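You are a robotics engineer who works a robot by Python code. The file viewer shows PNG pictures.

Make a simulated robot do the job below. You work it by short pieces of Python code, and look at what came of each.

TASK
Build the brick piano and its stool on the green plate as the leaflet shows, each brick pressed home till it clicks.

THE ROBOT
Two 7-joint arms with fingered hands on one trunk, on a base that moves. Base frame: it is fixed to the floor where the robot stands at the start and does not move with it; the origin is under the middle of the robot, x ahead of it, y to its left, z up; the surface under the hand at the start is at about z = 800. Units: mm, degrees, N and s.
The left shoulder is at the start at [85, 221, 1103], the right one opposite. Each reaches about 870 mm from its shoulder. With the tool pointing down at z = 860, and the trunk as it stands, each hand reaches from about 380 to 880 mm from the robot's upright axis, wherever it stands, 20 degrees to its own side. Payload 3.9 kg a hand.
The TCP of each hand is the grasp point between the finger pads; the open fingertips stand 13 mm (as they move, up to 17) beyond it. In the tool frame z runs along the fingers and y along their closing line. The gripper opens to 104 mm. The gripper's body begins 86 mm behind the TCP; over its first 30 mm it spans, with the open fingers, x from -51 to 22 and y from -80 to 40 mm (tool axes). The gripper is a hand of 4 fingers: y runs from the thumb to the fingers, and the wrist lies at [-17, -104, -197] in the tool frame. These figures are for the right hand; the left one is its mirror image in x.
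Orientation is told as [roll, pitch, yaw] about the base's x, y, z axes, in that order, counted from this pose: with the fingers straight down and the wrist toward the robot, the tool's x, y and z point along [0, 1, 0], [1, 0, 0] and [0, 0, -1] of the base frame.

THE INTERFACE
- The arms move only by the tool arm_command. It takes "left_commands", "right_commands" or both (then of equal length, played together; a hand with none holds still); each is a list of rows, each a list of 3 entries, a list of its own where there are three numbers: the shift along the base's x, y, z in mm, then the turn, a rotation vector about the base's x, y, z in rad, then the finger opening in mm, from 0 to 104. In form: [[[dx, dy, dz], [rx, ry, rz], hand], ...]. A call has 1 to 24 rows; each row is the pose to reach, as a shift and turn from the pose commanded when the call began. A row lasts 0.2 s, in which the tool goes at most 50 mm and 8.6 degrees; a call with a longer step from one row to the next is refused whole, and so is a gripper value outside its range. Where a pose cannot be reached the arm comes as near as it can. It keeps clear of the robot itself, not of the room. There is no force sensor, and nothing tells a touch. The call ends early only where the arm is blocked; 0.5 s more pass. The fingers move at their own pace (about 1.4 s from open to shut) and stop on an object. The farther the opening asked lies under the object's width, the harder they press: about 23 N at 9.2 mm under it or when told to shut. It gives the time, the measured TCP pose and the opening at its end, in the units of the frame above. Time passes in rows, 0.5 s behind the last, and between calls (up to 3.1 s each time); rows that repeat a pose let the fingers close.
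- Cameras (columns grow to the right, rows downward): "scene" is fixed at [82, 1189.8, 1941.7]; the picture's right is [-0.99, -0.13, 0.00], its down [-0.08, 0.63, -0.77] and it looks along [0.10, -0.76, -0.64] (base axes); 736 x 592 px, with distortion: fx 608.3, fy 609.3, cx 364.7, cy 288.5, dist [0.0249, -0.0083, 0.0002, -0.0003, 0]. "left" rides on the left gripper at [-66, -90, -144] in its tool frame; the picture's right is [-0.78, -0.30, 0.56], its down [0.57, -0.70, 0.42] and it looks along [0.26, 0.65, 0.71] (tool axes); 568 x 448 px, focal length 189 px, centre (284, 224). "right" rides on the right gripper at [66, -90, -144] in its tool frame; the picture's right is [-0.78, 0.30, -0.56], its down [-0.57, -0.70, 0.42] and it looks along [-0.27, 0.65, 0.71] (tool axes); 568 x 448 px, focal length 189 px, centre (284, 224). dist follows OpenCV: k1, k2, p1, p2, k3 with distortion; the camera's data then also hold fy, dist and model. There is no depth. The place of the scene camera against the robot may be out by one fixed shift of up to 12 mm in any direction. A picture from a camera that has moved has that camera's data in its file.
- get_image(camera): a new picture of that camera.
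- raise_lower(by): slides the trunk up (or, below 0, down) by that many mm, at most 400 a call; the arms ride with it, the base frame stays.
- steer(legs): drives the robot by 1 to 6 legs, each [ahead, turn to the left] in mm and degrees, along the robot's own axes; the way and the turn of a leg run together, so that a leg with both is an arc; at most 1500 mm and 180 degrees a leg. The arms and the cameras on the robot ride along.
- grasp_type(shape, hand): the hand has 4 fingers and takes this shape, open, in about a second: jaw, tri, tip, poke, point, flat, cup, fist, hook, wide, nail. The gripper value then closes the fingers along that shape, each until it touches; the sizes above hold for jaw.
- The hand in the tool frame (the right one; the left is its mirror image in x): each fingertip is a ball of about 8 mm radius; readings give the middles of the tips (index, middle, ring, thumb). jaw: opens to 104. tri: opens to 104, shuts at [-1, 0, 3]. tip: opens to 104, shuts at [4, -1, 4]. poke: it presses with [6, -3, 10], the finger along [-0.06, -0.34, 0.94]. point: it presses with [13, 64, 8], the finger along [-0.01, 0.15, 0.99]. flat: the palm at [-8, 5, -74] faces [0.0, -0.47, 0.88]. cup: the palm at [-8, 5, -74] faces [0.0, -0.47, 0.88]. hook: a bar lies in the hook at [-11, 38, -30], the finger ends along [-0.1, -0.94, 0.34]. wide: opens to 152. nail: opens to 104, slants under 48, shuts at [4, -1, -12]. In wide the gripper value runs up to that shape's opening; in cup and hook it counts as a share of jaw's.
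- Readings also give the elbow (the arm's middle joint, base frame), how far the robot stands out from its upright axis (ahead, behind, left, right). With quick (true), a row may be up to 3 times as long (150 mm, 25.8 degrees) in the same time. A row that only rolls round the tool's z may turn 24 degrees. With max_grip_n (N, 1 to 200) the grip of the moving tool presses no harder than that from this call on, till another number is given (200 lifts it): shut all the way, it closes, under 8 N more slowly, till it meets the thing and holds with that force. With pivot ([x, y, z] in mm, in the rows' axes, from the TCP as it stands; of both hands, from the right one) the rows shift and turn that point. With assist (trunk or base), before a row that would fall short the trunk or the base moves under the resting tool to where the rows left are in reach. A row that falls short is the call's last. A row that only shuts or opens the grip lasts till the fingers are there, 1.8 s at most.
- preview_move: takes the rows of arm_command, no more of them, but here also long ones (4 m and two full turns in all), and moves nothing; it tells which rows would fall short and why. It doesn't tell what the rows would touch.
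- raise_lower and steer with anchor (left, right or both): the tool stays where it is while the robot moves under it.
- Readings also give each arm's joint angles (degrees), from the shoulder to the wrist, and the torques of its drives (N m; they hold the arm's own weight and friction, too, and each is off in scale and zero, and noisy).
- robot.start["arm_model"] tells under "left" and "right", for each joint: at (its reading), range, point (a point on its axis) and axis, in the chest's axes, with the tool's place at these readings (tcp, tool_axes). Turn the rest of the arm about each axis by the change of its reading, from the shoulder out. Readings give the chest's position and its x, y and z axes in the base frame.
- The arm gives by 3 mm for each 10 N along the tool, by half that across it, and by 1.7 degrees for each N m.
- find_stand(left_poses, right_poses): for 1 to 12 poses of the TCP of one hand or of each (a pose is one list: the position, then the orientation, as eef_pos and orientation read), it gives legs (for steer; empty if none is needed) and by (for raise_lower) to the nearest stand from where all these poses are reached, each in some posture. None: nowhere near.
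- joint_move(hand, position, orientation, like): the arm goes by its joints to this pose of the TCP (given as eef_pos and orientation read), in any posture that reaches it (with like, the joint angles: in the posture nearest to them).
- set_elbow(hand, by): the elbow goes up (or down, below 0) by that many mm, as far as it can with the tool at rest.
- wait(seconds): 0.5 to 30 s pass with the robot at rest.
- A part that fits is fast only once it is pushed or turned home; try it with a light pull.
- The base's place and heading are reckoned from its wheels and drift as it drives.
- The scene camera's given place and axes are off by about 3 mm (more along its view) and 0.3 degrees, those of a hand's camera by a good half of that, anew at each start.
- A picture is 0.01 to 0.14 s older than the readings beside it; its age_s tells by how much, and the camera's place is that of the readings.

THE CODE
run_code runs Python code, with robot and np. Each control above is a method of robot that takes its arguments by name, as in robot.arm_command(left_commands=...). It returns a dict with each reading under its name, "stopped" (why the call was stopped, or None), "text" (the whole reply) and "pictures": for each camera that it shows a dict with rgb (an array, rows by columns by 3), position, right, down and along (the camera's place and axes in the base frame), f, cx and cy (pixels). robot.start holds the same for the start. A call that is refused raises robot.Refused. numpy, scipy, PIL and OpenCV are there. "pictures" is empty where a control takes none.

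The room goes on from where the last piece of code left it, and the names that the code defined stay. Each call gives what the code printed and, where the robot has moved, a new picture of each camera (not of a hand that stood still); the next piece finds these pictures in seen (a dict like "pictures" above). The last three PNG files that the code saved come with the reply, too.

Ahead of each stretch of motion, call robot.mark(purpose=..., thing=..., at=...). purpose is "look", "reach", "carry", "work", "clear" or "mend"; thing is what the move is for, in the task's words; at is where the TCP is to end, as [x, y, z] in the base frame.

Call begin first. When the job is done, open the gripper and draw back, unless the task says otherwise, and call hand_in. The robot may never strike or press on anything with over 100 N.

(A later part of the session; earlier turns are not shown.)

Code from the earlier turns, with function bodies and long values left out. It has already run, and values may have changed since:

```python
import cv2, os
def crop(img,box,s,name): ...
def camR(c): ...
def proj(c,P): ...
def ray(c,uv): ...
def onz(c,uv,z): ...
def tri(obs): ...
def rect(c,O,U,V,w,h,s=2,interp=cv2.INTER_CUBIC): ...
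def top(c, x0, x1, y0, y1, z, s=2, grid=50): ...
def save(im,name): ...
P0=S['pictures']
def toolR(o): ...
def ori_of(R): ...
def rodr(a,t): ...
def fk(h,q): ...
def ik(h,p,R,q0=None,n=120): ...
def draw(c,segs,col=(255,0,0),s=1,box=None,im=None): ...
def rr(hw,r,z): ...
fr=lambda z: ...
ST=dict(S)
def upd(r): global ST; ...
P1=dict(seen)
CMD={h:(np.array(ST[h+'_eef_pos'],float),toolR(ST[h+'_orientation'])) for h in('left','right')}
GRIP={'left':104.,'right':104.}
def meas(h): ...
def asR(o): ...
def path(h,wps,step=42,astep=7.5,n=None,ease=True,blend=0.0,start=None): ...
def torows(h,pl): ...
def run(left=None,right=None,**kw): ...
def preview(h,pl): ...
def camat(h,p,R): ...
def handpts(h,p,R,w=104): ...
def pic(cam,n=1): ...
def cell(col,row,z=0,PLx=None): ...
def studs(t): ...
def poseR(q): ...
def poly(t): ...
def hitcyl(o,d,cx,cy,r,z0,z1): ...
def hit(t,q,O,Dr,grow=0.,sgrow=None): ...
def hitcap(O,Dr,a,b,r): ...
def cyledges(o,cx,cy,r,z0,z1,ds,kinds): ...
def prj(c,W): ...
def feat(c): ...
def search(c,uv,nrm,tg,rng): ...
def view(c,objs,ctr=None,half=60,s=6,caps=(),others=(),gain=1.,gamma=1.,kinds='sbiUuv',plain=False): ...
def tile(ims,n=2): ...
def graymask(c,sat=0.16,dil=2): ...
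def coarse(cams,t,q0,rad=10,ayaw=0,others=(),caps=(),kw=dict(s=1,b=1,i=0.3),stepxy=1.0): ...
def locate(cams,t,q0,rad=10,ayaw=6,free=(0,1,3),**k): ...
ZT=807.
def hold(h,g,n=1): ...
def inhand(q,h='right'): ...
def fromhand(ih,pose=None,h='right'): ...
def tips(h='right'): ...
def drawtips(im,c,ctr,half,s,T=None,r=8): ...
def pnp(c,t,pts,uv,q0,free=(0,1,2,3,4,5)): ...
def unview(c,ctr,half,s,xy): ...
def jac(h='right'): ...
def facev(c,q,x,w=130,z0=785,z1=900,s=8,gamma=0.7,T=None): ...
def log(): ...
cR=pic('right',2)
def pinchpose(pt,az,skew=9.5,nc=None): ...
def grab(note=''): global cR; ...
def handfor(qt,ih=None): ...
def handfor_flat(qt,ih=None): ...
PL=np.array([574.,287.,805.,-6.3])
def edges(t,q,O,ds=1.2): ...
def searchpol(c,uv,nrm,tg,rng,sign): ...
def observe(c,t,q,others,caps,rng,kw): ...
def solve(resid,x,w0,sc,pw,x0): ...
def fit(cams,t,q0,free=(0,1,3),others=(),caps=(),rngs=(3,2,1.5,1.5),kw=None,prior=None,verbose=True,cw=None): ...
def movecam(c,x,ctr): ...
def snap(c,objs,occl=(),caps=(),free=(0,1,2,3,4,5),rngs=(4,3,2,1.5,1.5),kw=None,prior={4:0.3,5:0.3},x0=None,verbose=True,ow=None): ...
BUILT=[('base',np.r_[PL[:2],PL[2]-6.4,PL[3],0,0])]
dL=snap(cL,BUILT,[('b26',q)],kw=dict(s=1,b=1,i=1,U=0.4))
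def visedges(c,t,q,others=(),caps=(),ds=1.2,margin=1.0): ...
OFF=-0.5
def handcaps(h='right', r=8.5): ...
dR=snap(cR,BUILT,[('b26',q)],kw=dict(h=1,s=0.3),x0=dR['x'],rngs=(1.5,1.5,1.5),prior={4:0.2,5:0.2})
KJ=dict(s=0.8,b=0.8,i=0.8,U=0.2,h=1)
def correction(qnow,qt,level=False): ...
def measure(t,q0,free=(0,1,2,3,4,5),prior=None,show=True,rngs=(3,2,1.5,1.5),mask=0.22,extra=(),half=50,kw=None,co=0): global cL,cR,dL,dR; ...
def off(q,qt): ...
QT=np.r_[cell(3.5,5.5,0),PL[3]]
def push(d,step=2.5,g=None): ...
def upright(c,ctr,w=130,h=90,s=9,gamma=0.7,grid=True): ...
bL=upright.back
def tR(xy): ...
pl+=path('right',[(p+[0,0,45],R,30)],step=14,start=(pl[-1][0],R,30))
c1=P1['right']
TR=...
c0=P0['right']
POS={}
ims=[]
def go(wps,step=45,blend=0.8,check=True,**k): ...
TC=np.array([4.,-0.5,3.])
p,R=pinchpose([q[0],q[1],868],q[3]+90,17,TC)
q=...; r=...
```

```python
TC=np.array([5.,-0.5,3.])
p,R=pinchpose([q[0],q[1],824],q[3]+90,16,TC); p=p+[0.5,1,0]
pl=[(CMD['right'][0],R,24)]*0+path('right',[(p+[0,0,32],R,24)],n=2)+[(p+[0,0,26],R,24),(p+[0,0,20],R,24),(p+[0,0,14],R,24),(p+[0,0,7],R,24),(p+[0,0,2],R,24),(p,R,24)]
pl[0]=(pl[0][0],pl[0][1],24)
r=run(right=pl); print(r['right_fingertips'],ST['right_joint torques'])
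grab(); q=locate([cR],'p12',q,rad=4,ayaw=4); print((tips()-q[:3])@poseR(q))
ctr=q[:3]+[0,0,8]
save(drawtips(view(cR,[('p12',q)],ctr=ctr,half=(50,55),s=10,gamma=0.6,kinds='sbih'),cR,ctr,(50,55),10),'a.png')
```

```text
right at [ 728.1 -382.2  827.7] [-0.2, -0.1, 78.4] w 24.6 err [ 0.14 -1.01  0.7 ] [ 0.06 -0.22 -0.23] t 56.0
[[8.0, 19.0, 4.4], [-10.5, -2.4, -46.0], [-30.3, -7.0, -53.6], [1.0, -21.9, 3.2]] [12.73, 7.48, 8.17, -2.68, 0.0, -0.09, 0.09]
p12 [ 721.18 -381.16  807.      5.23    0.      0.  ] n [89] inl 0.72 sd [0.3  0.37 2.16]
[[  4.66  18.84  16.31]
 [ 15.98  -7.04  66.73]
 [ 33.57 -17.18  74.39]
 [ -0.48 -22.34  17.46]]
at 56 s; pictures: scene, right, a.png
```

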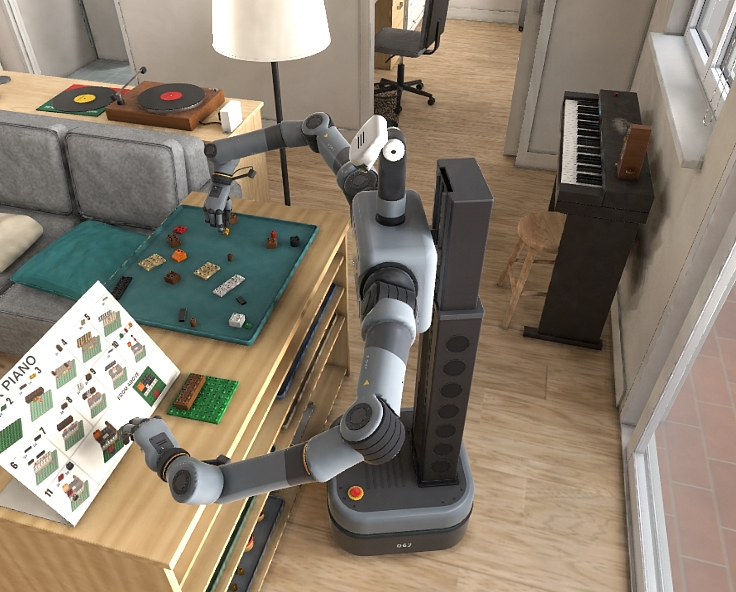

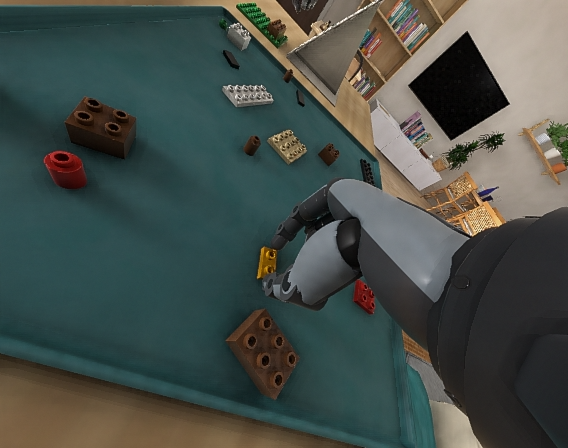

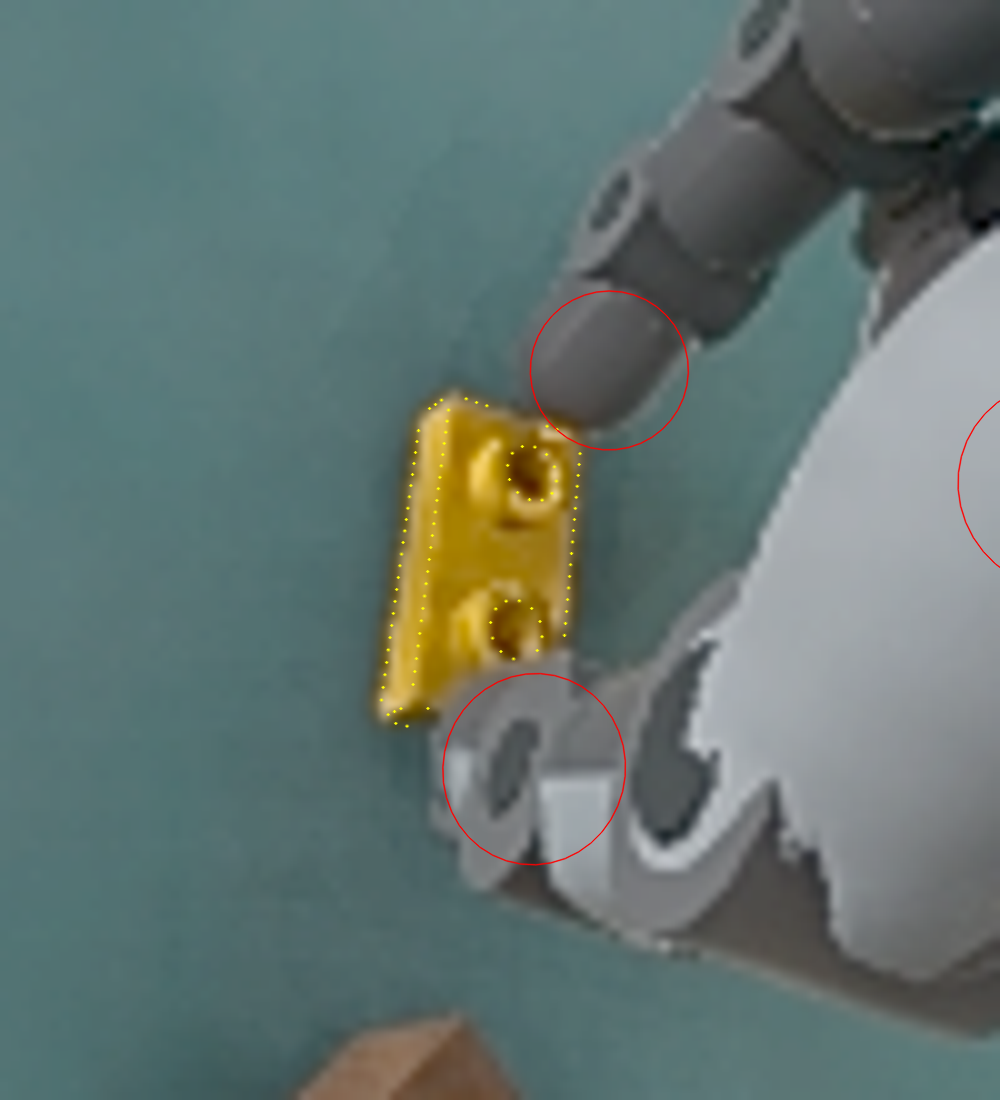

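```python
p=CMD['right'][0]+poseR(q)@[-1.2,1,-2]; R=CMD['right'][1]
r=run(right=[(p,R,24),(p,R,0)],max_grip_n=5); print(r['right_fingertips'],ST['right_joint torques'])
grab(); q=locate([cR],'p12',q,rad=4,ayaw=8); print((tips()-q[:3])@poseR(q))
ctr=q[:3]+[0,0,8]
save(drawtips(view(cR,[('p12',q)],ctr=ctr,half=(50,55),s=10,gamma=0.6,kinds='sbih'),cR,ctr,(50,55),10),'a.png')
```

```text
right at [ 726.5 -380.1  826.8] [-0.2, 0.0, 78.4] w 5.0 err [-0.17  0.21  1.8 ] [-0.04 -0.2  -0.23] t 57.1
[[7.6, 7.1, 4.4], [-10.5, -2.4, -46.0], [-30.3, -7.0, -53.6], [-0.1, -14.5, 3.2]] [11.91, 6.74, 7.05, -3.24, -0.09, -0.03, -0.05]
p12 [ 724.08 -384.91  807.     -2.13    0.      0.  ] n [60] inl 0.76 sd [0.38 0.63 2.71]
[[-4.07 13.15 15.37]
 [12.04  0.83 65.84]
 [30.79 -6.96 73.51]
 [-0.04 -9.43 16.6 ]]
at 57 s; pictures: scene, right, a.png
```

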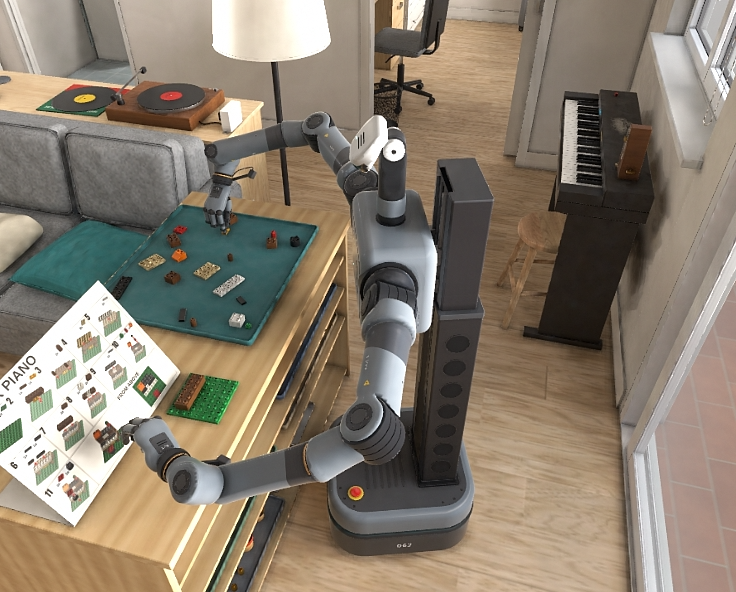

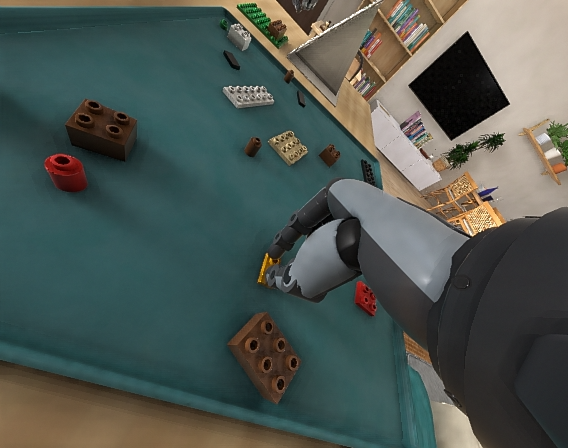

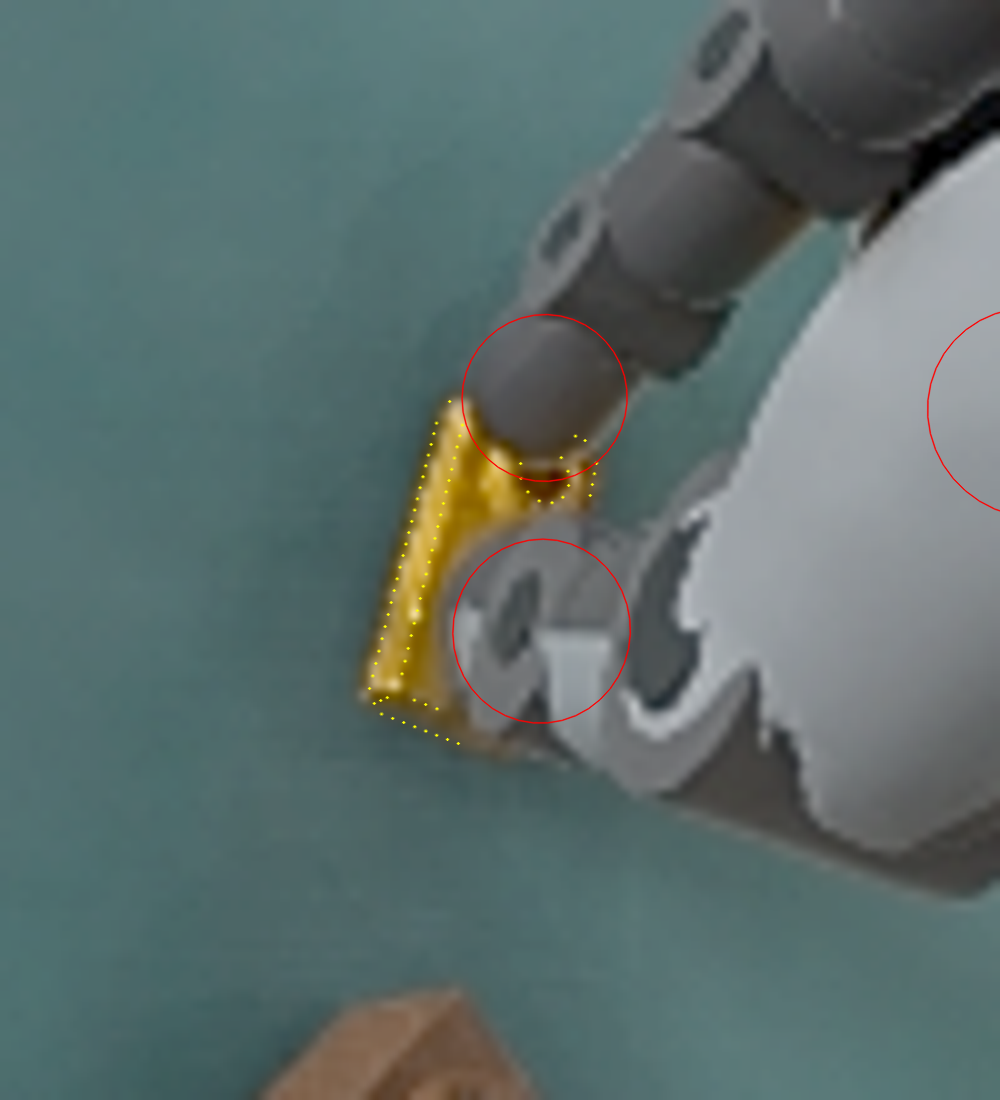

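```python
IH=inhand(q)
robot.mark(purpose="carry",thing="yellow 1x2 plate",at=[585,285,825])
p=CMD['right'][0]
r=run(right=path('right',[(p+[0,0,30],None,0)],step=9)); print(r['right_fingertips'],ST['right_joint torques'])
grab(); q6=fromhand(IH); print(q6)
ctr=q6[:3]+[0,0,8]
save(drawtips(view(cR,[('p12',q6)],ctr=ctr,half=(50,55),s=10,gamma=0.6,kinds='sbih'),cR,ctr,(50,55),10),'a.png')
```

```text
right at [ 725.9 -381.2  853.9] [-0.3, 0.0, 78.4] w 5.8 err [-0.77 -0.89 -1.1 ] [-0.06 -0.29 -0.23] t 58.4
[[7.0, 3.7, 2.9], [-10.8, -1.5, -55.6], [-29.3, -5.0, -62.6], [-0.2, -11.0, 1.7]] [12.84, 5.89, 8.51, -2.81, 0.0, -0.12, 0.09]
[ 723.51 -386.02  834.1    -2.13   -0.02   -0.1 ]
at 58 s; pictures: scene, right, a.png
```

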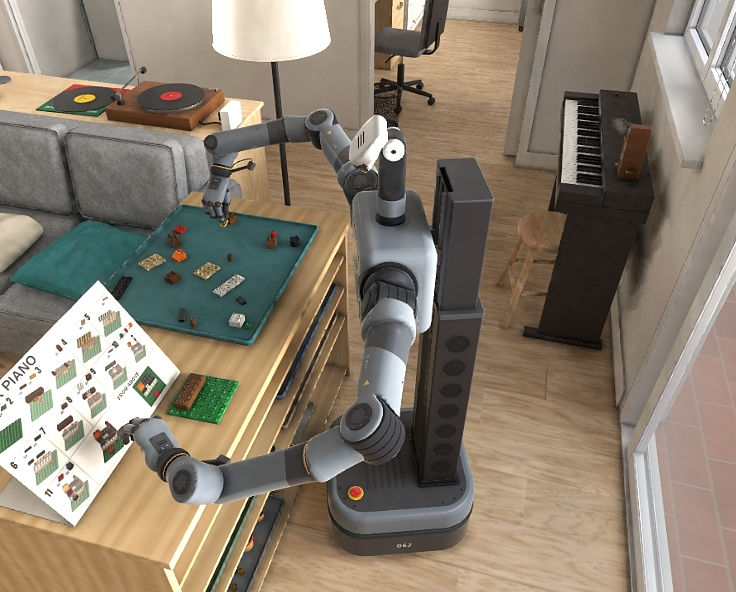

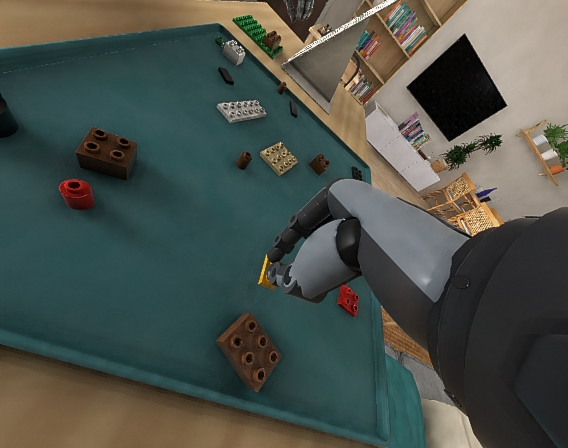

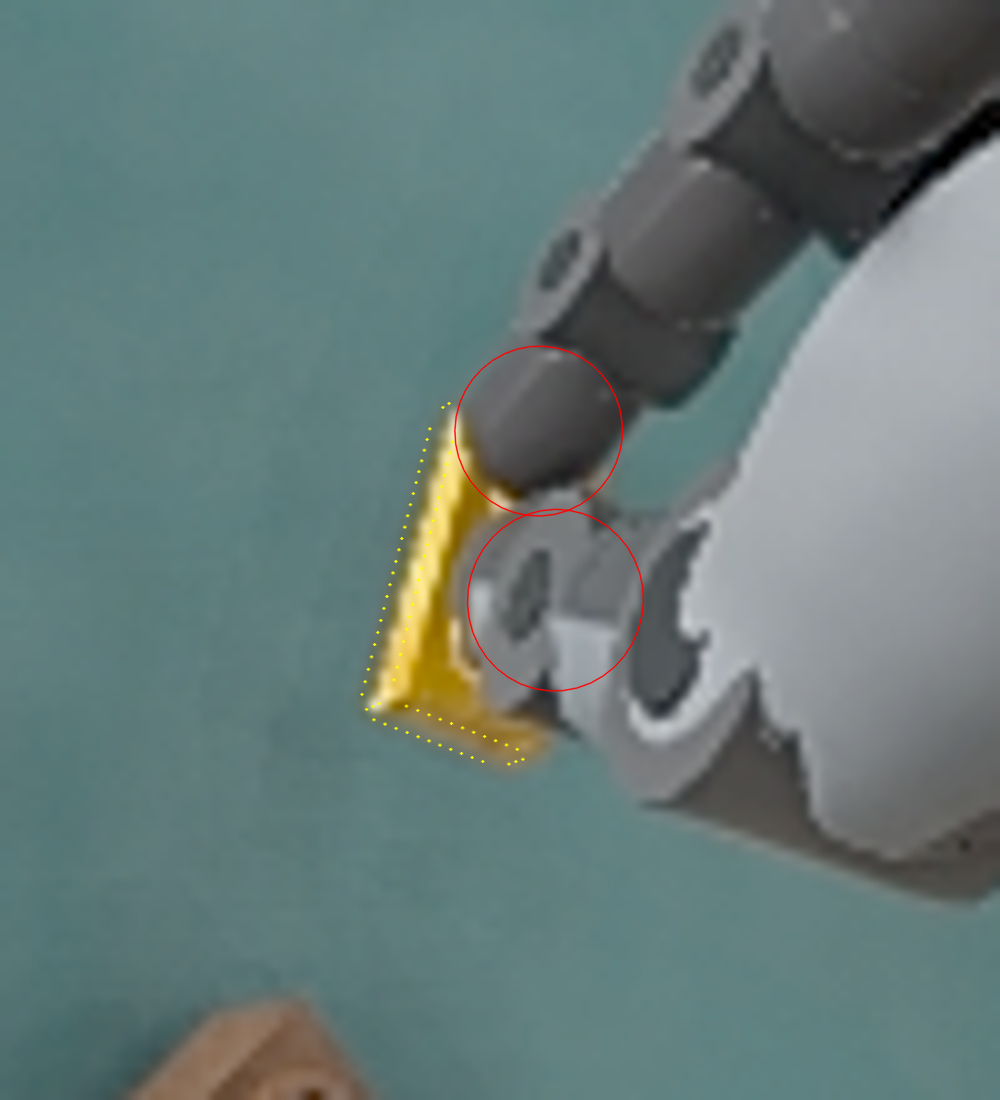

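```python
QT=np.r_[cell(3.5,4,0),PL[3]]
BIAS=np.array([1.,0.4,0.])
p,R=handfor_flat(np.r_[cell(3.5,3.8,15)+BIAS,PL[3]]); print(p,ori_of(R))
p0=CMD['right'][0]
r=go([(p0+[-10,30,20],None,0),([610,120,875],R,0),(p+[-3,-15,25],R,0),(p,R,0)],step=38)
q=fromhand(IH); q[:3]-=BIAS
q=measure('p12',q,co=3,half=40); off(q,QT)
save(upright(dL,q[:3]+[0,0,15],w=100,h=80,s=11),'b.png')
```

```text
[582.6  291.47 839.79] [ 0.    0.   74.23]
right at [579.3 291.6 839.4] [0.2, 0.1, 74.6] w 5.8 err [-3.3   0.13 -0.39] [-0.04  0.22  0.37] t 62.9
[[7.0, 3.7, 2.9], [-10.8, -1.5, -55.6], [-29.3, -5.0, -62.6], [-0.2, -11.0, 1.7]] [93.2, 29.2, -95.6, 99.6, 68.0, -35.6, 40.8]
snap [-0.45  1.35  0.27 -0.18 -0.01 -0.02] n 577 inl 0.93 sd [0.11 0.11 0.24 0.09 0.12 0.12]
snap [-1.2   1.14 -0.56 -0.06  0.    0.05] n 544 inl 0.79 sd [0.21 0.38 0.21 0.12 0.09 0.1 ]
p12 [577.32 285.34 820.1   -7.81   0.72   1.09] n [42, 72] inl 0.93 sd [0.31 0.9  0.42 1.5  1.22 2.56]
OFF rows -4.51 cols(left+) -1.28 z 15.10 yaw -1.51 tilt 0.7 1.1
at 63 s; pictures: scene, right, a.png, b.png
```

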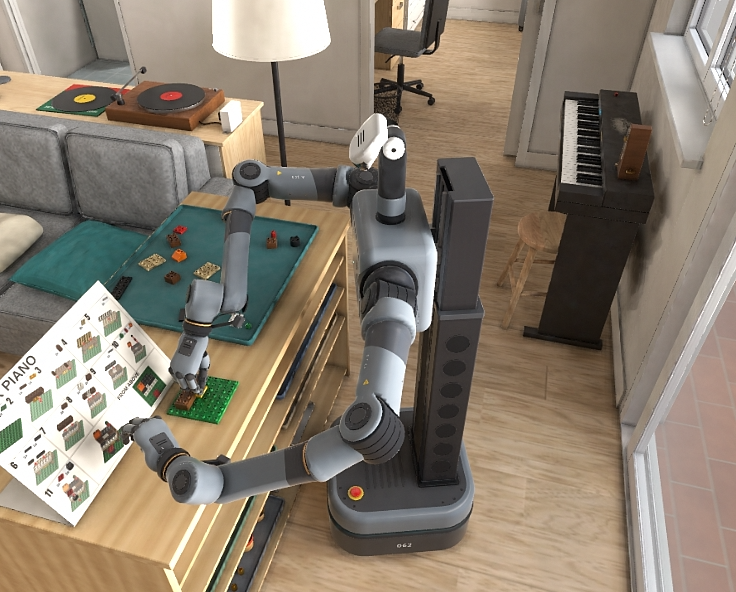

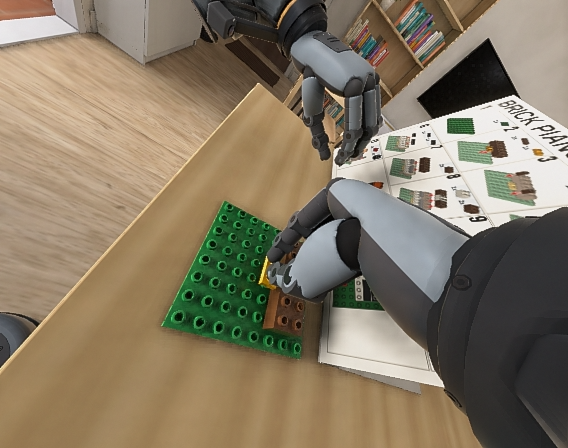

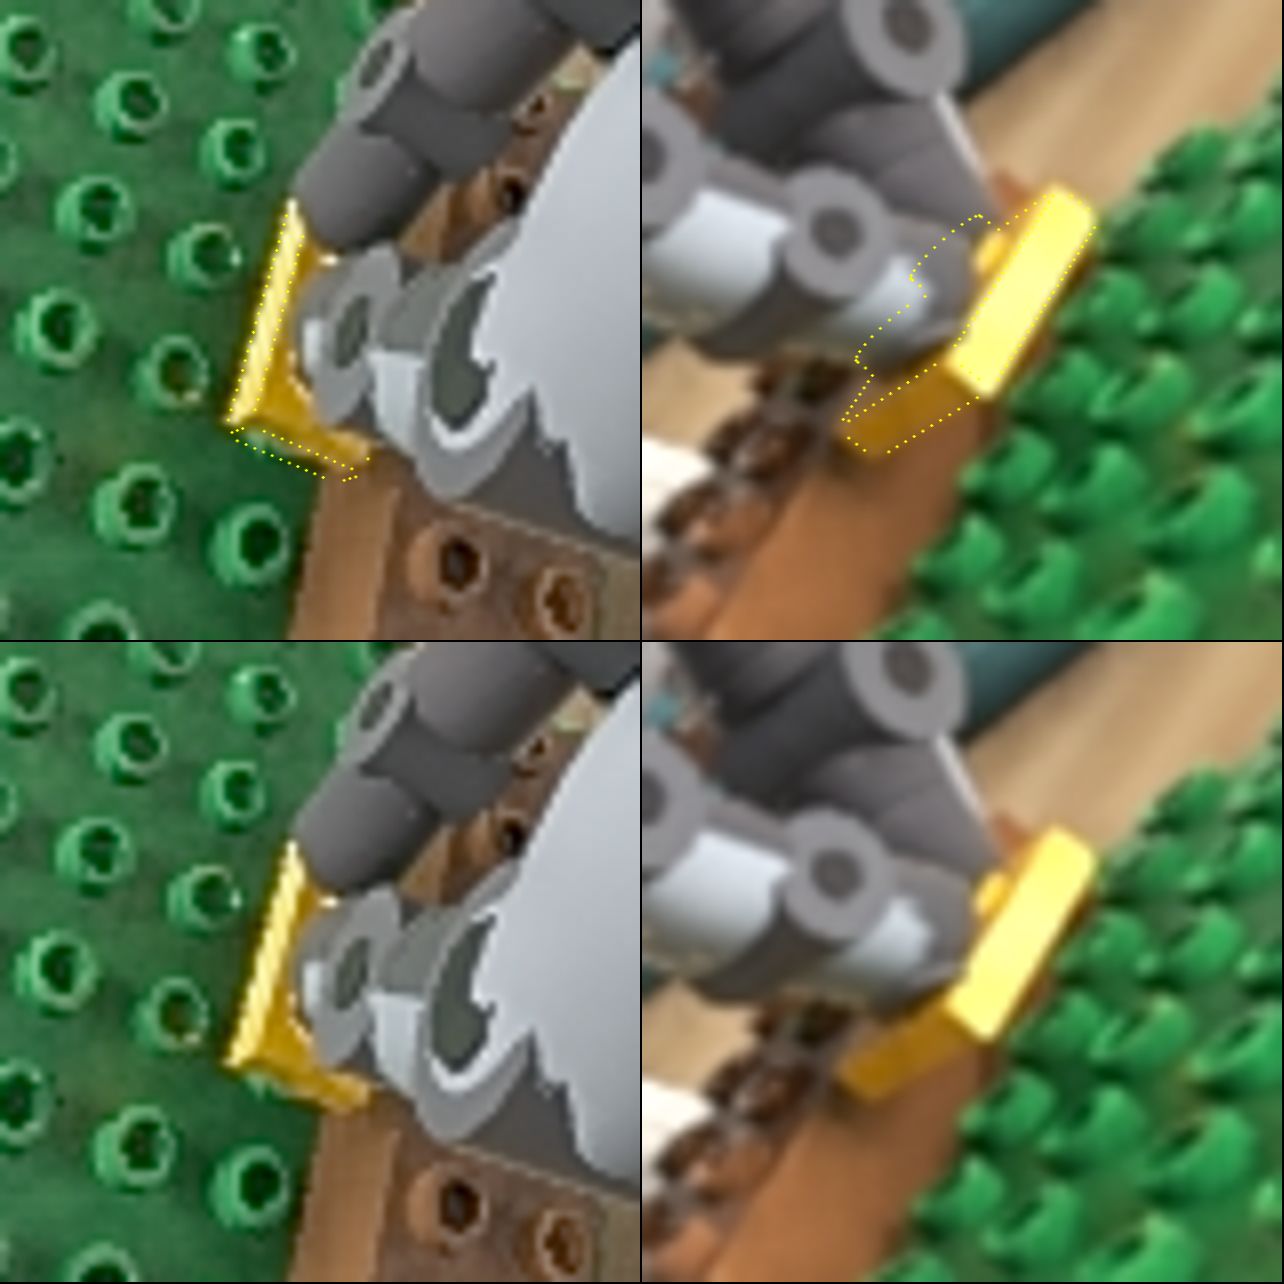

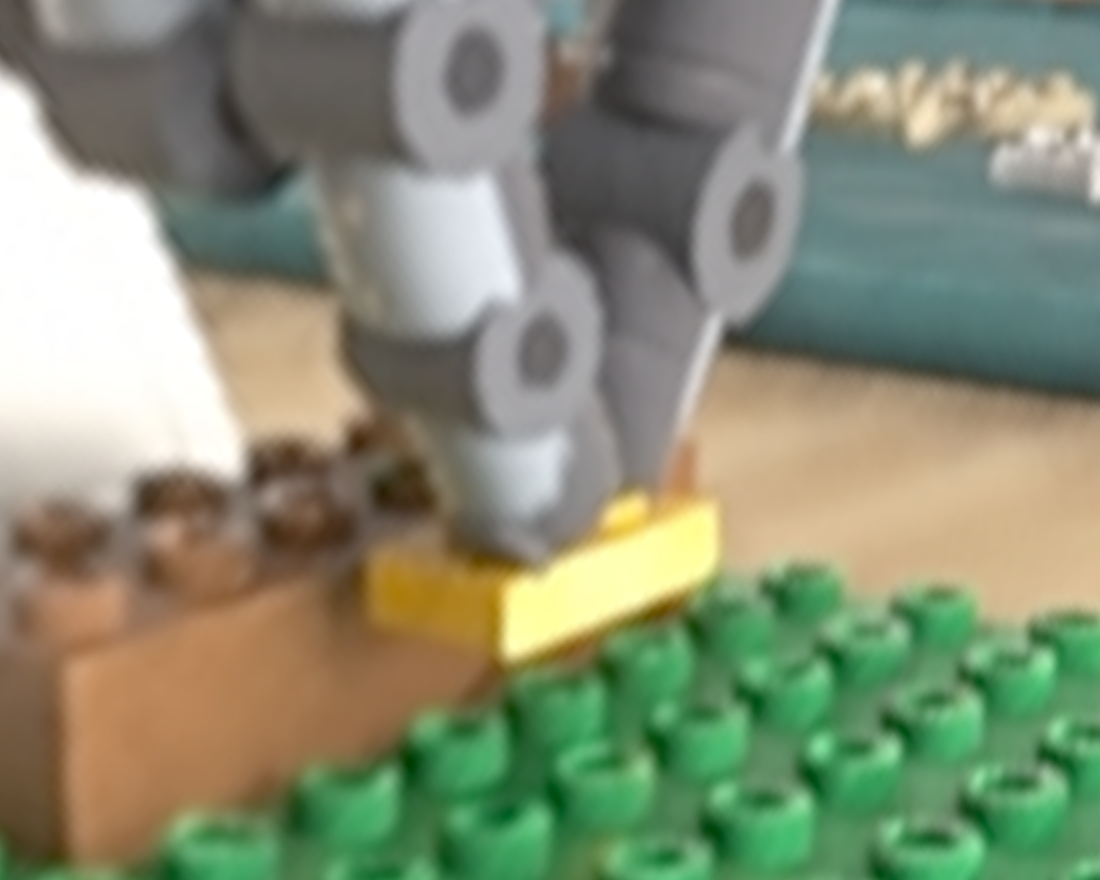

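```python
def polymask(c,polys):
    m=np.zeros(c['rgb'].shape[:2],np.uint8)
    for pl in polys: cv2.fillPoly(m,[np.array(pl,np.int32)],1)
    return m>0
def colmask(c,sat=0.2,dil=1):
    return graymask(c,sat,dil)
def refit(t,q0,free=(0,1,2,3,4,5),prior=None,rngs=(2.5,2,1.5,1.5),half=40,kw=None,caps=None,cams=None):
    caps=handcaps() if caps is None else caps
    q=fit(cams or [dR,dL],t,q0,free=free,caps=caps,kw=kw or KJ,others=BUILT,prior=prior,rngs=rngs)
    s=int(330/half)
    save(tile([view(dR,[(t,q)],half=half,s=s,gamma=0.7,kinds='sbih',others=BUILT,caps=caps),view(dL,[(t,q)],half=half,s=s,kinds='sbiU',others=BUILT,gamma=0.9,caps=caps)]),'a.png')
    return q
def handcaps(h='right',r=7.5):
    p,R=meas(h); T=np.array(ST[h+'_fingertips']); out=[]; nail=ST[h+'_shape']=='nail' and T[0][2]<-4
    for t,sg in((T[0],1),(T[3],-1)):
        a=t; b=t+([0,sg*19,-4] if nail else [0,sg*8,-17]); c=t+([0,sg*26,-35] if nail else [0,sg*18,-45])
        out+=[(p+R@a,p+R@b,r+1),(p+R@b,p+R@c,r+3)]
    return out
dR['mask']=graymask(cR,0.12,1)
q=refit('p12',q,half=30); off(q,QT)
```

```text
p12 [577.33 286.25 820.47  -7.43   0.97   0.07] n [53, 78] inl 0.84 sd [0.28 0.42 0.32 1.47 1.28 2.18]
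OFF rows -4.61 cols(left+) -0.38 z 15.47 yaw -1.13 tilt 1.0 0.1
at 63 s; pictures: a.png
```

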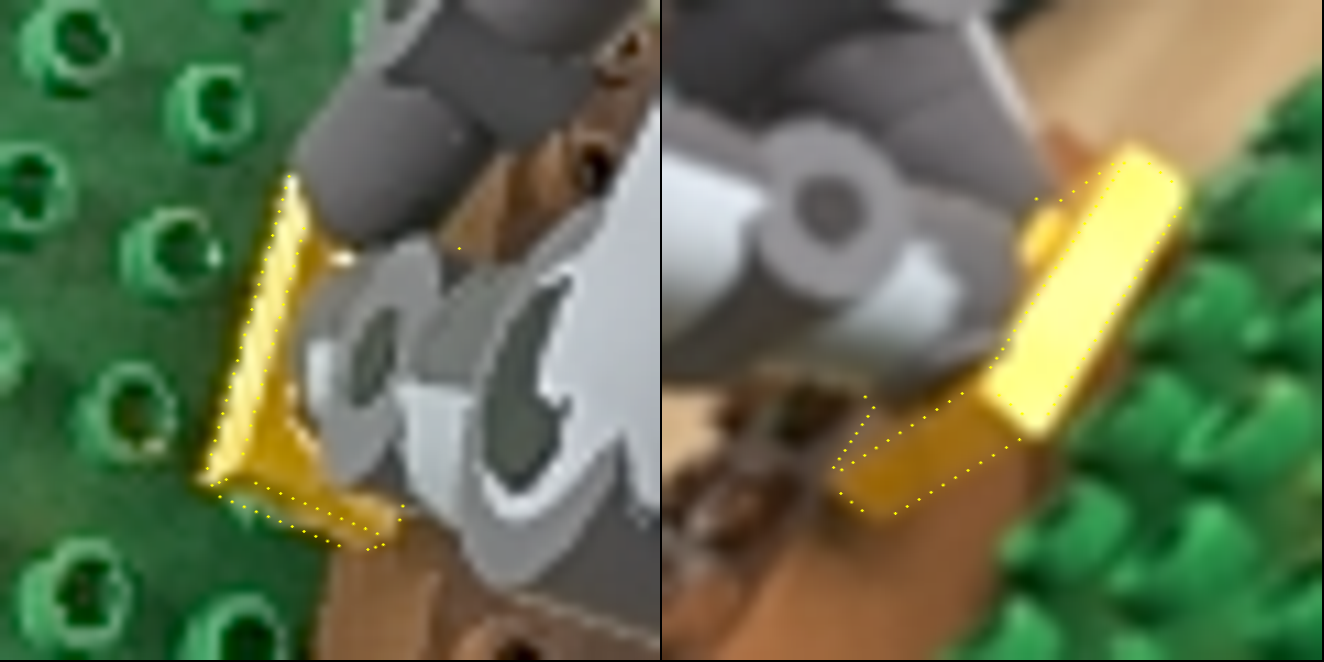

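```python
qt=np.r_[cell(3.5,4-0.5/16,7),PL[3]]
p,R=correction(q,qt)
r=run(right=path('right',[(p+[-1,0,4],R,0),(p,R,0)],step=5))
q=measure('p12',np.r_[qt,0,0],mask=0.12,half=30,prior={4:2,5:2}); off(q,QT)
```

```text
right at [585.2 291.3 830.6] [-0.1, 0.1, 75.0] w 5.8 err [-1.42 -0.14 -0.73] [-0.12 -0.07 -0.36] t 63.9
snap [-2.01  0.08  0.16  0.02  0.02 -0.  ] n 585 inl 0.94 sd [0.1  0.1  0.22 0.08 0.11 0.12]
snap [-1.33  0.79  0.68 -0.09 -0.06  0.06] n 595 inl 0.81 sd [0.18 0.34 0.19 0.1  0.09 0.09]
p12 [582.41 286.64 811.86  -6.71   0.14   0.02] n [55, 79] inl 0.89 sd [0.27 0.37 0.28 1.25 0.95 1.13]
OFF rows 0.40 cols(left+) 0.56 z 6.86 yaw -0.41 tilt 0.1 0.0
at 64 s; pictures: scene, right, a.png
```

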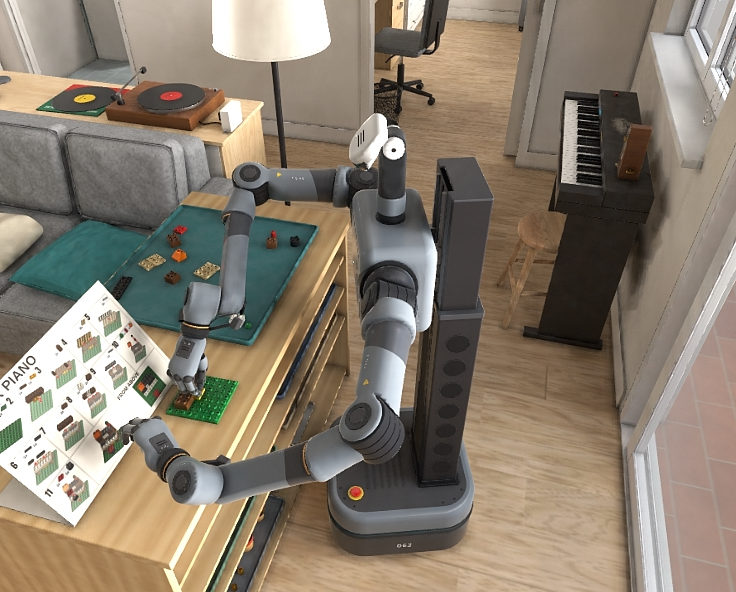

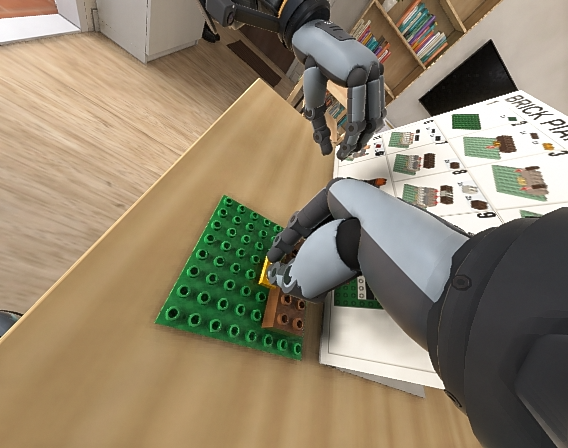

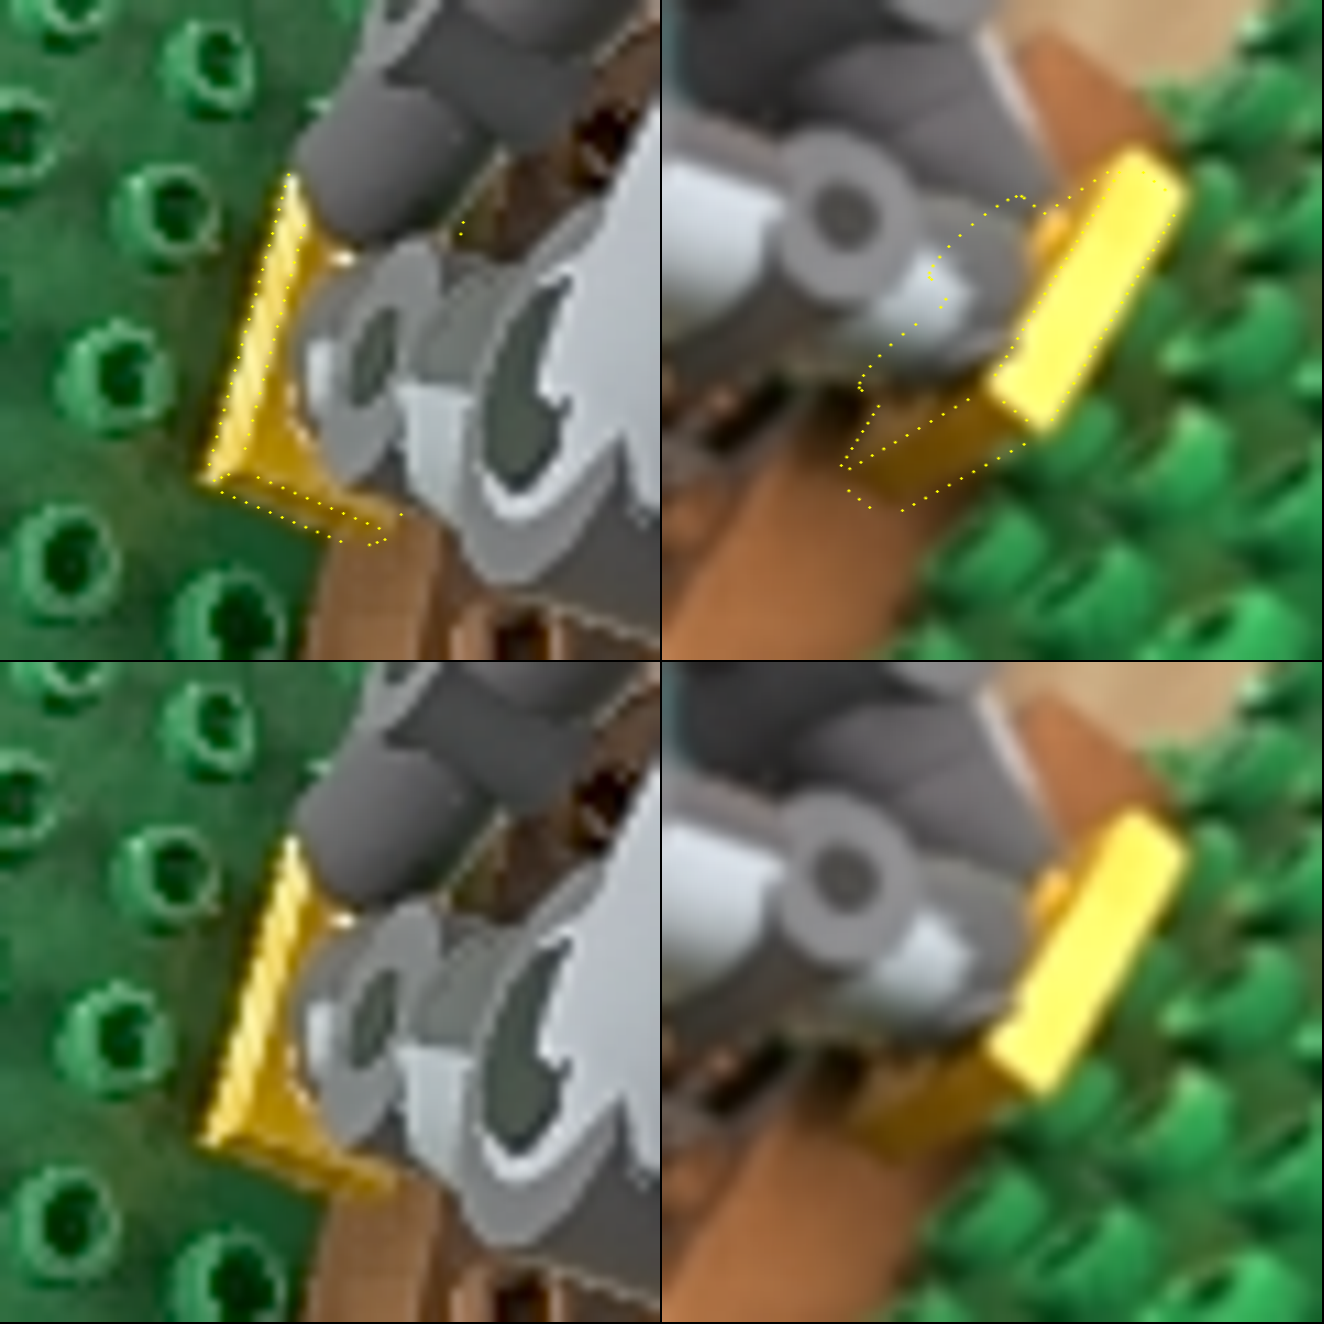

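```python
robot.mark(purpose="work",thing="yellow 1x2 plate",at=[585,291,823])
def seat(q,QT,depth,dz0=5.0,step=3,lat=(0,0),g=0):
    qt=QT.copy(); qt[:3]+=poseR(np.r_[QT[:4],0,0])@[lat[0],lat[1],0]
    p,R=correction(q,qt+[0,0,dz0,0])
    pl=path('right',[(p,R,g)],n=1)+path('right',[(p+[0,0,-dz0-depth],R,g)],step=step,start=(p,R,g),ease=False)
    r=run(right=pl); print(r['right_fingertips'],ST['right_joint torques']); return r
print(ST['right_joint torques'],jac()[:,2])
seat(q,QT,9,lat=(0,0.1))
q=measure('p12',np.r_[QT+[0,0,1.5,0],0,0],mask=0.12,half=30,prior={4:2,5:2}); off(q,QT)
save(upright(dL,q[:3]+[0,0,15],w=100,h=80,s=11),'b.png')
```

```text
[16.48, 4.28, 10.22, -1.64, -1.03, 0.58, 0.08] [ 0.43  0.14  0.46 -0.06 -0.07  0.09  0.01]
right at [584.7 291.5 823.4] [-0.1, -0.4, 75.8] w 6.1 err [-1.44  0.46  7.93] [ 0.36 -0.2   0.03] t 65.3
[[7.0, 3.7, 2.9], [-10.8, -1.5, -55.6], [-29.3, -5.0, -62.6], [-0.2, -11.0, 1.7]] [11.33, 2.27, 4.15, -1.48, -0.22, -0.47, -0.19]
snap [-0.73  0.78  1.06  0.05  0.03 -0.01] n 555 inl 0.96 sd [0.1  0.1  0.21 0.08 0.11 0.12]
snap [-1.81  0.95 -0.95 -0.01 -0.11  0.06] n 576 inl 0.90 sd [0.19 0.35 0.2  0.1  0.09 0.09]
p12 [582.35 286.18 805.18  -6.1    0.07   0.37] n [54, 49] inl 0.88 sd [0.28 0.37 0.33 1.3  1.03 1.15]
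OFF rows 0.39 cols(left+) 0.10 z 0.18 yaw 0.20 tilt 0.1 0.4
at 65 s; pictures: scene, right, a.png, b.png
```

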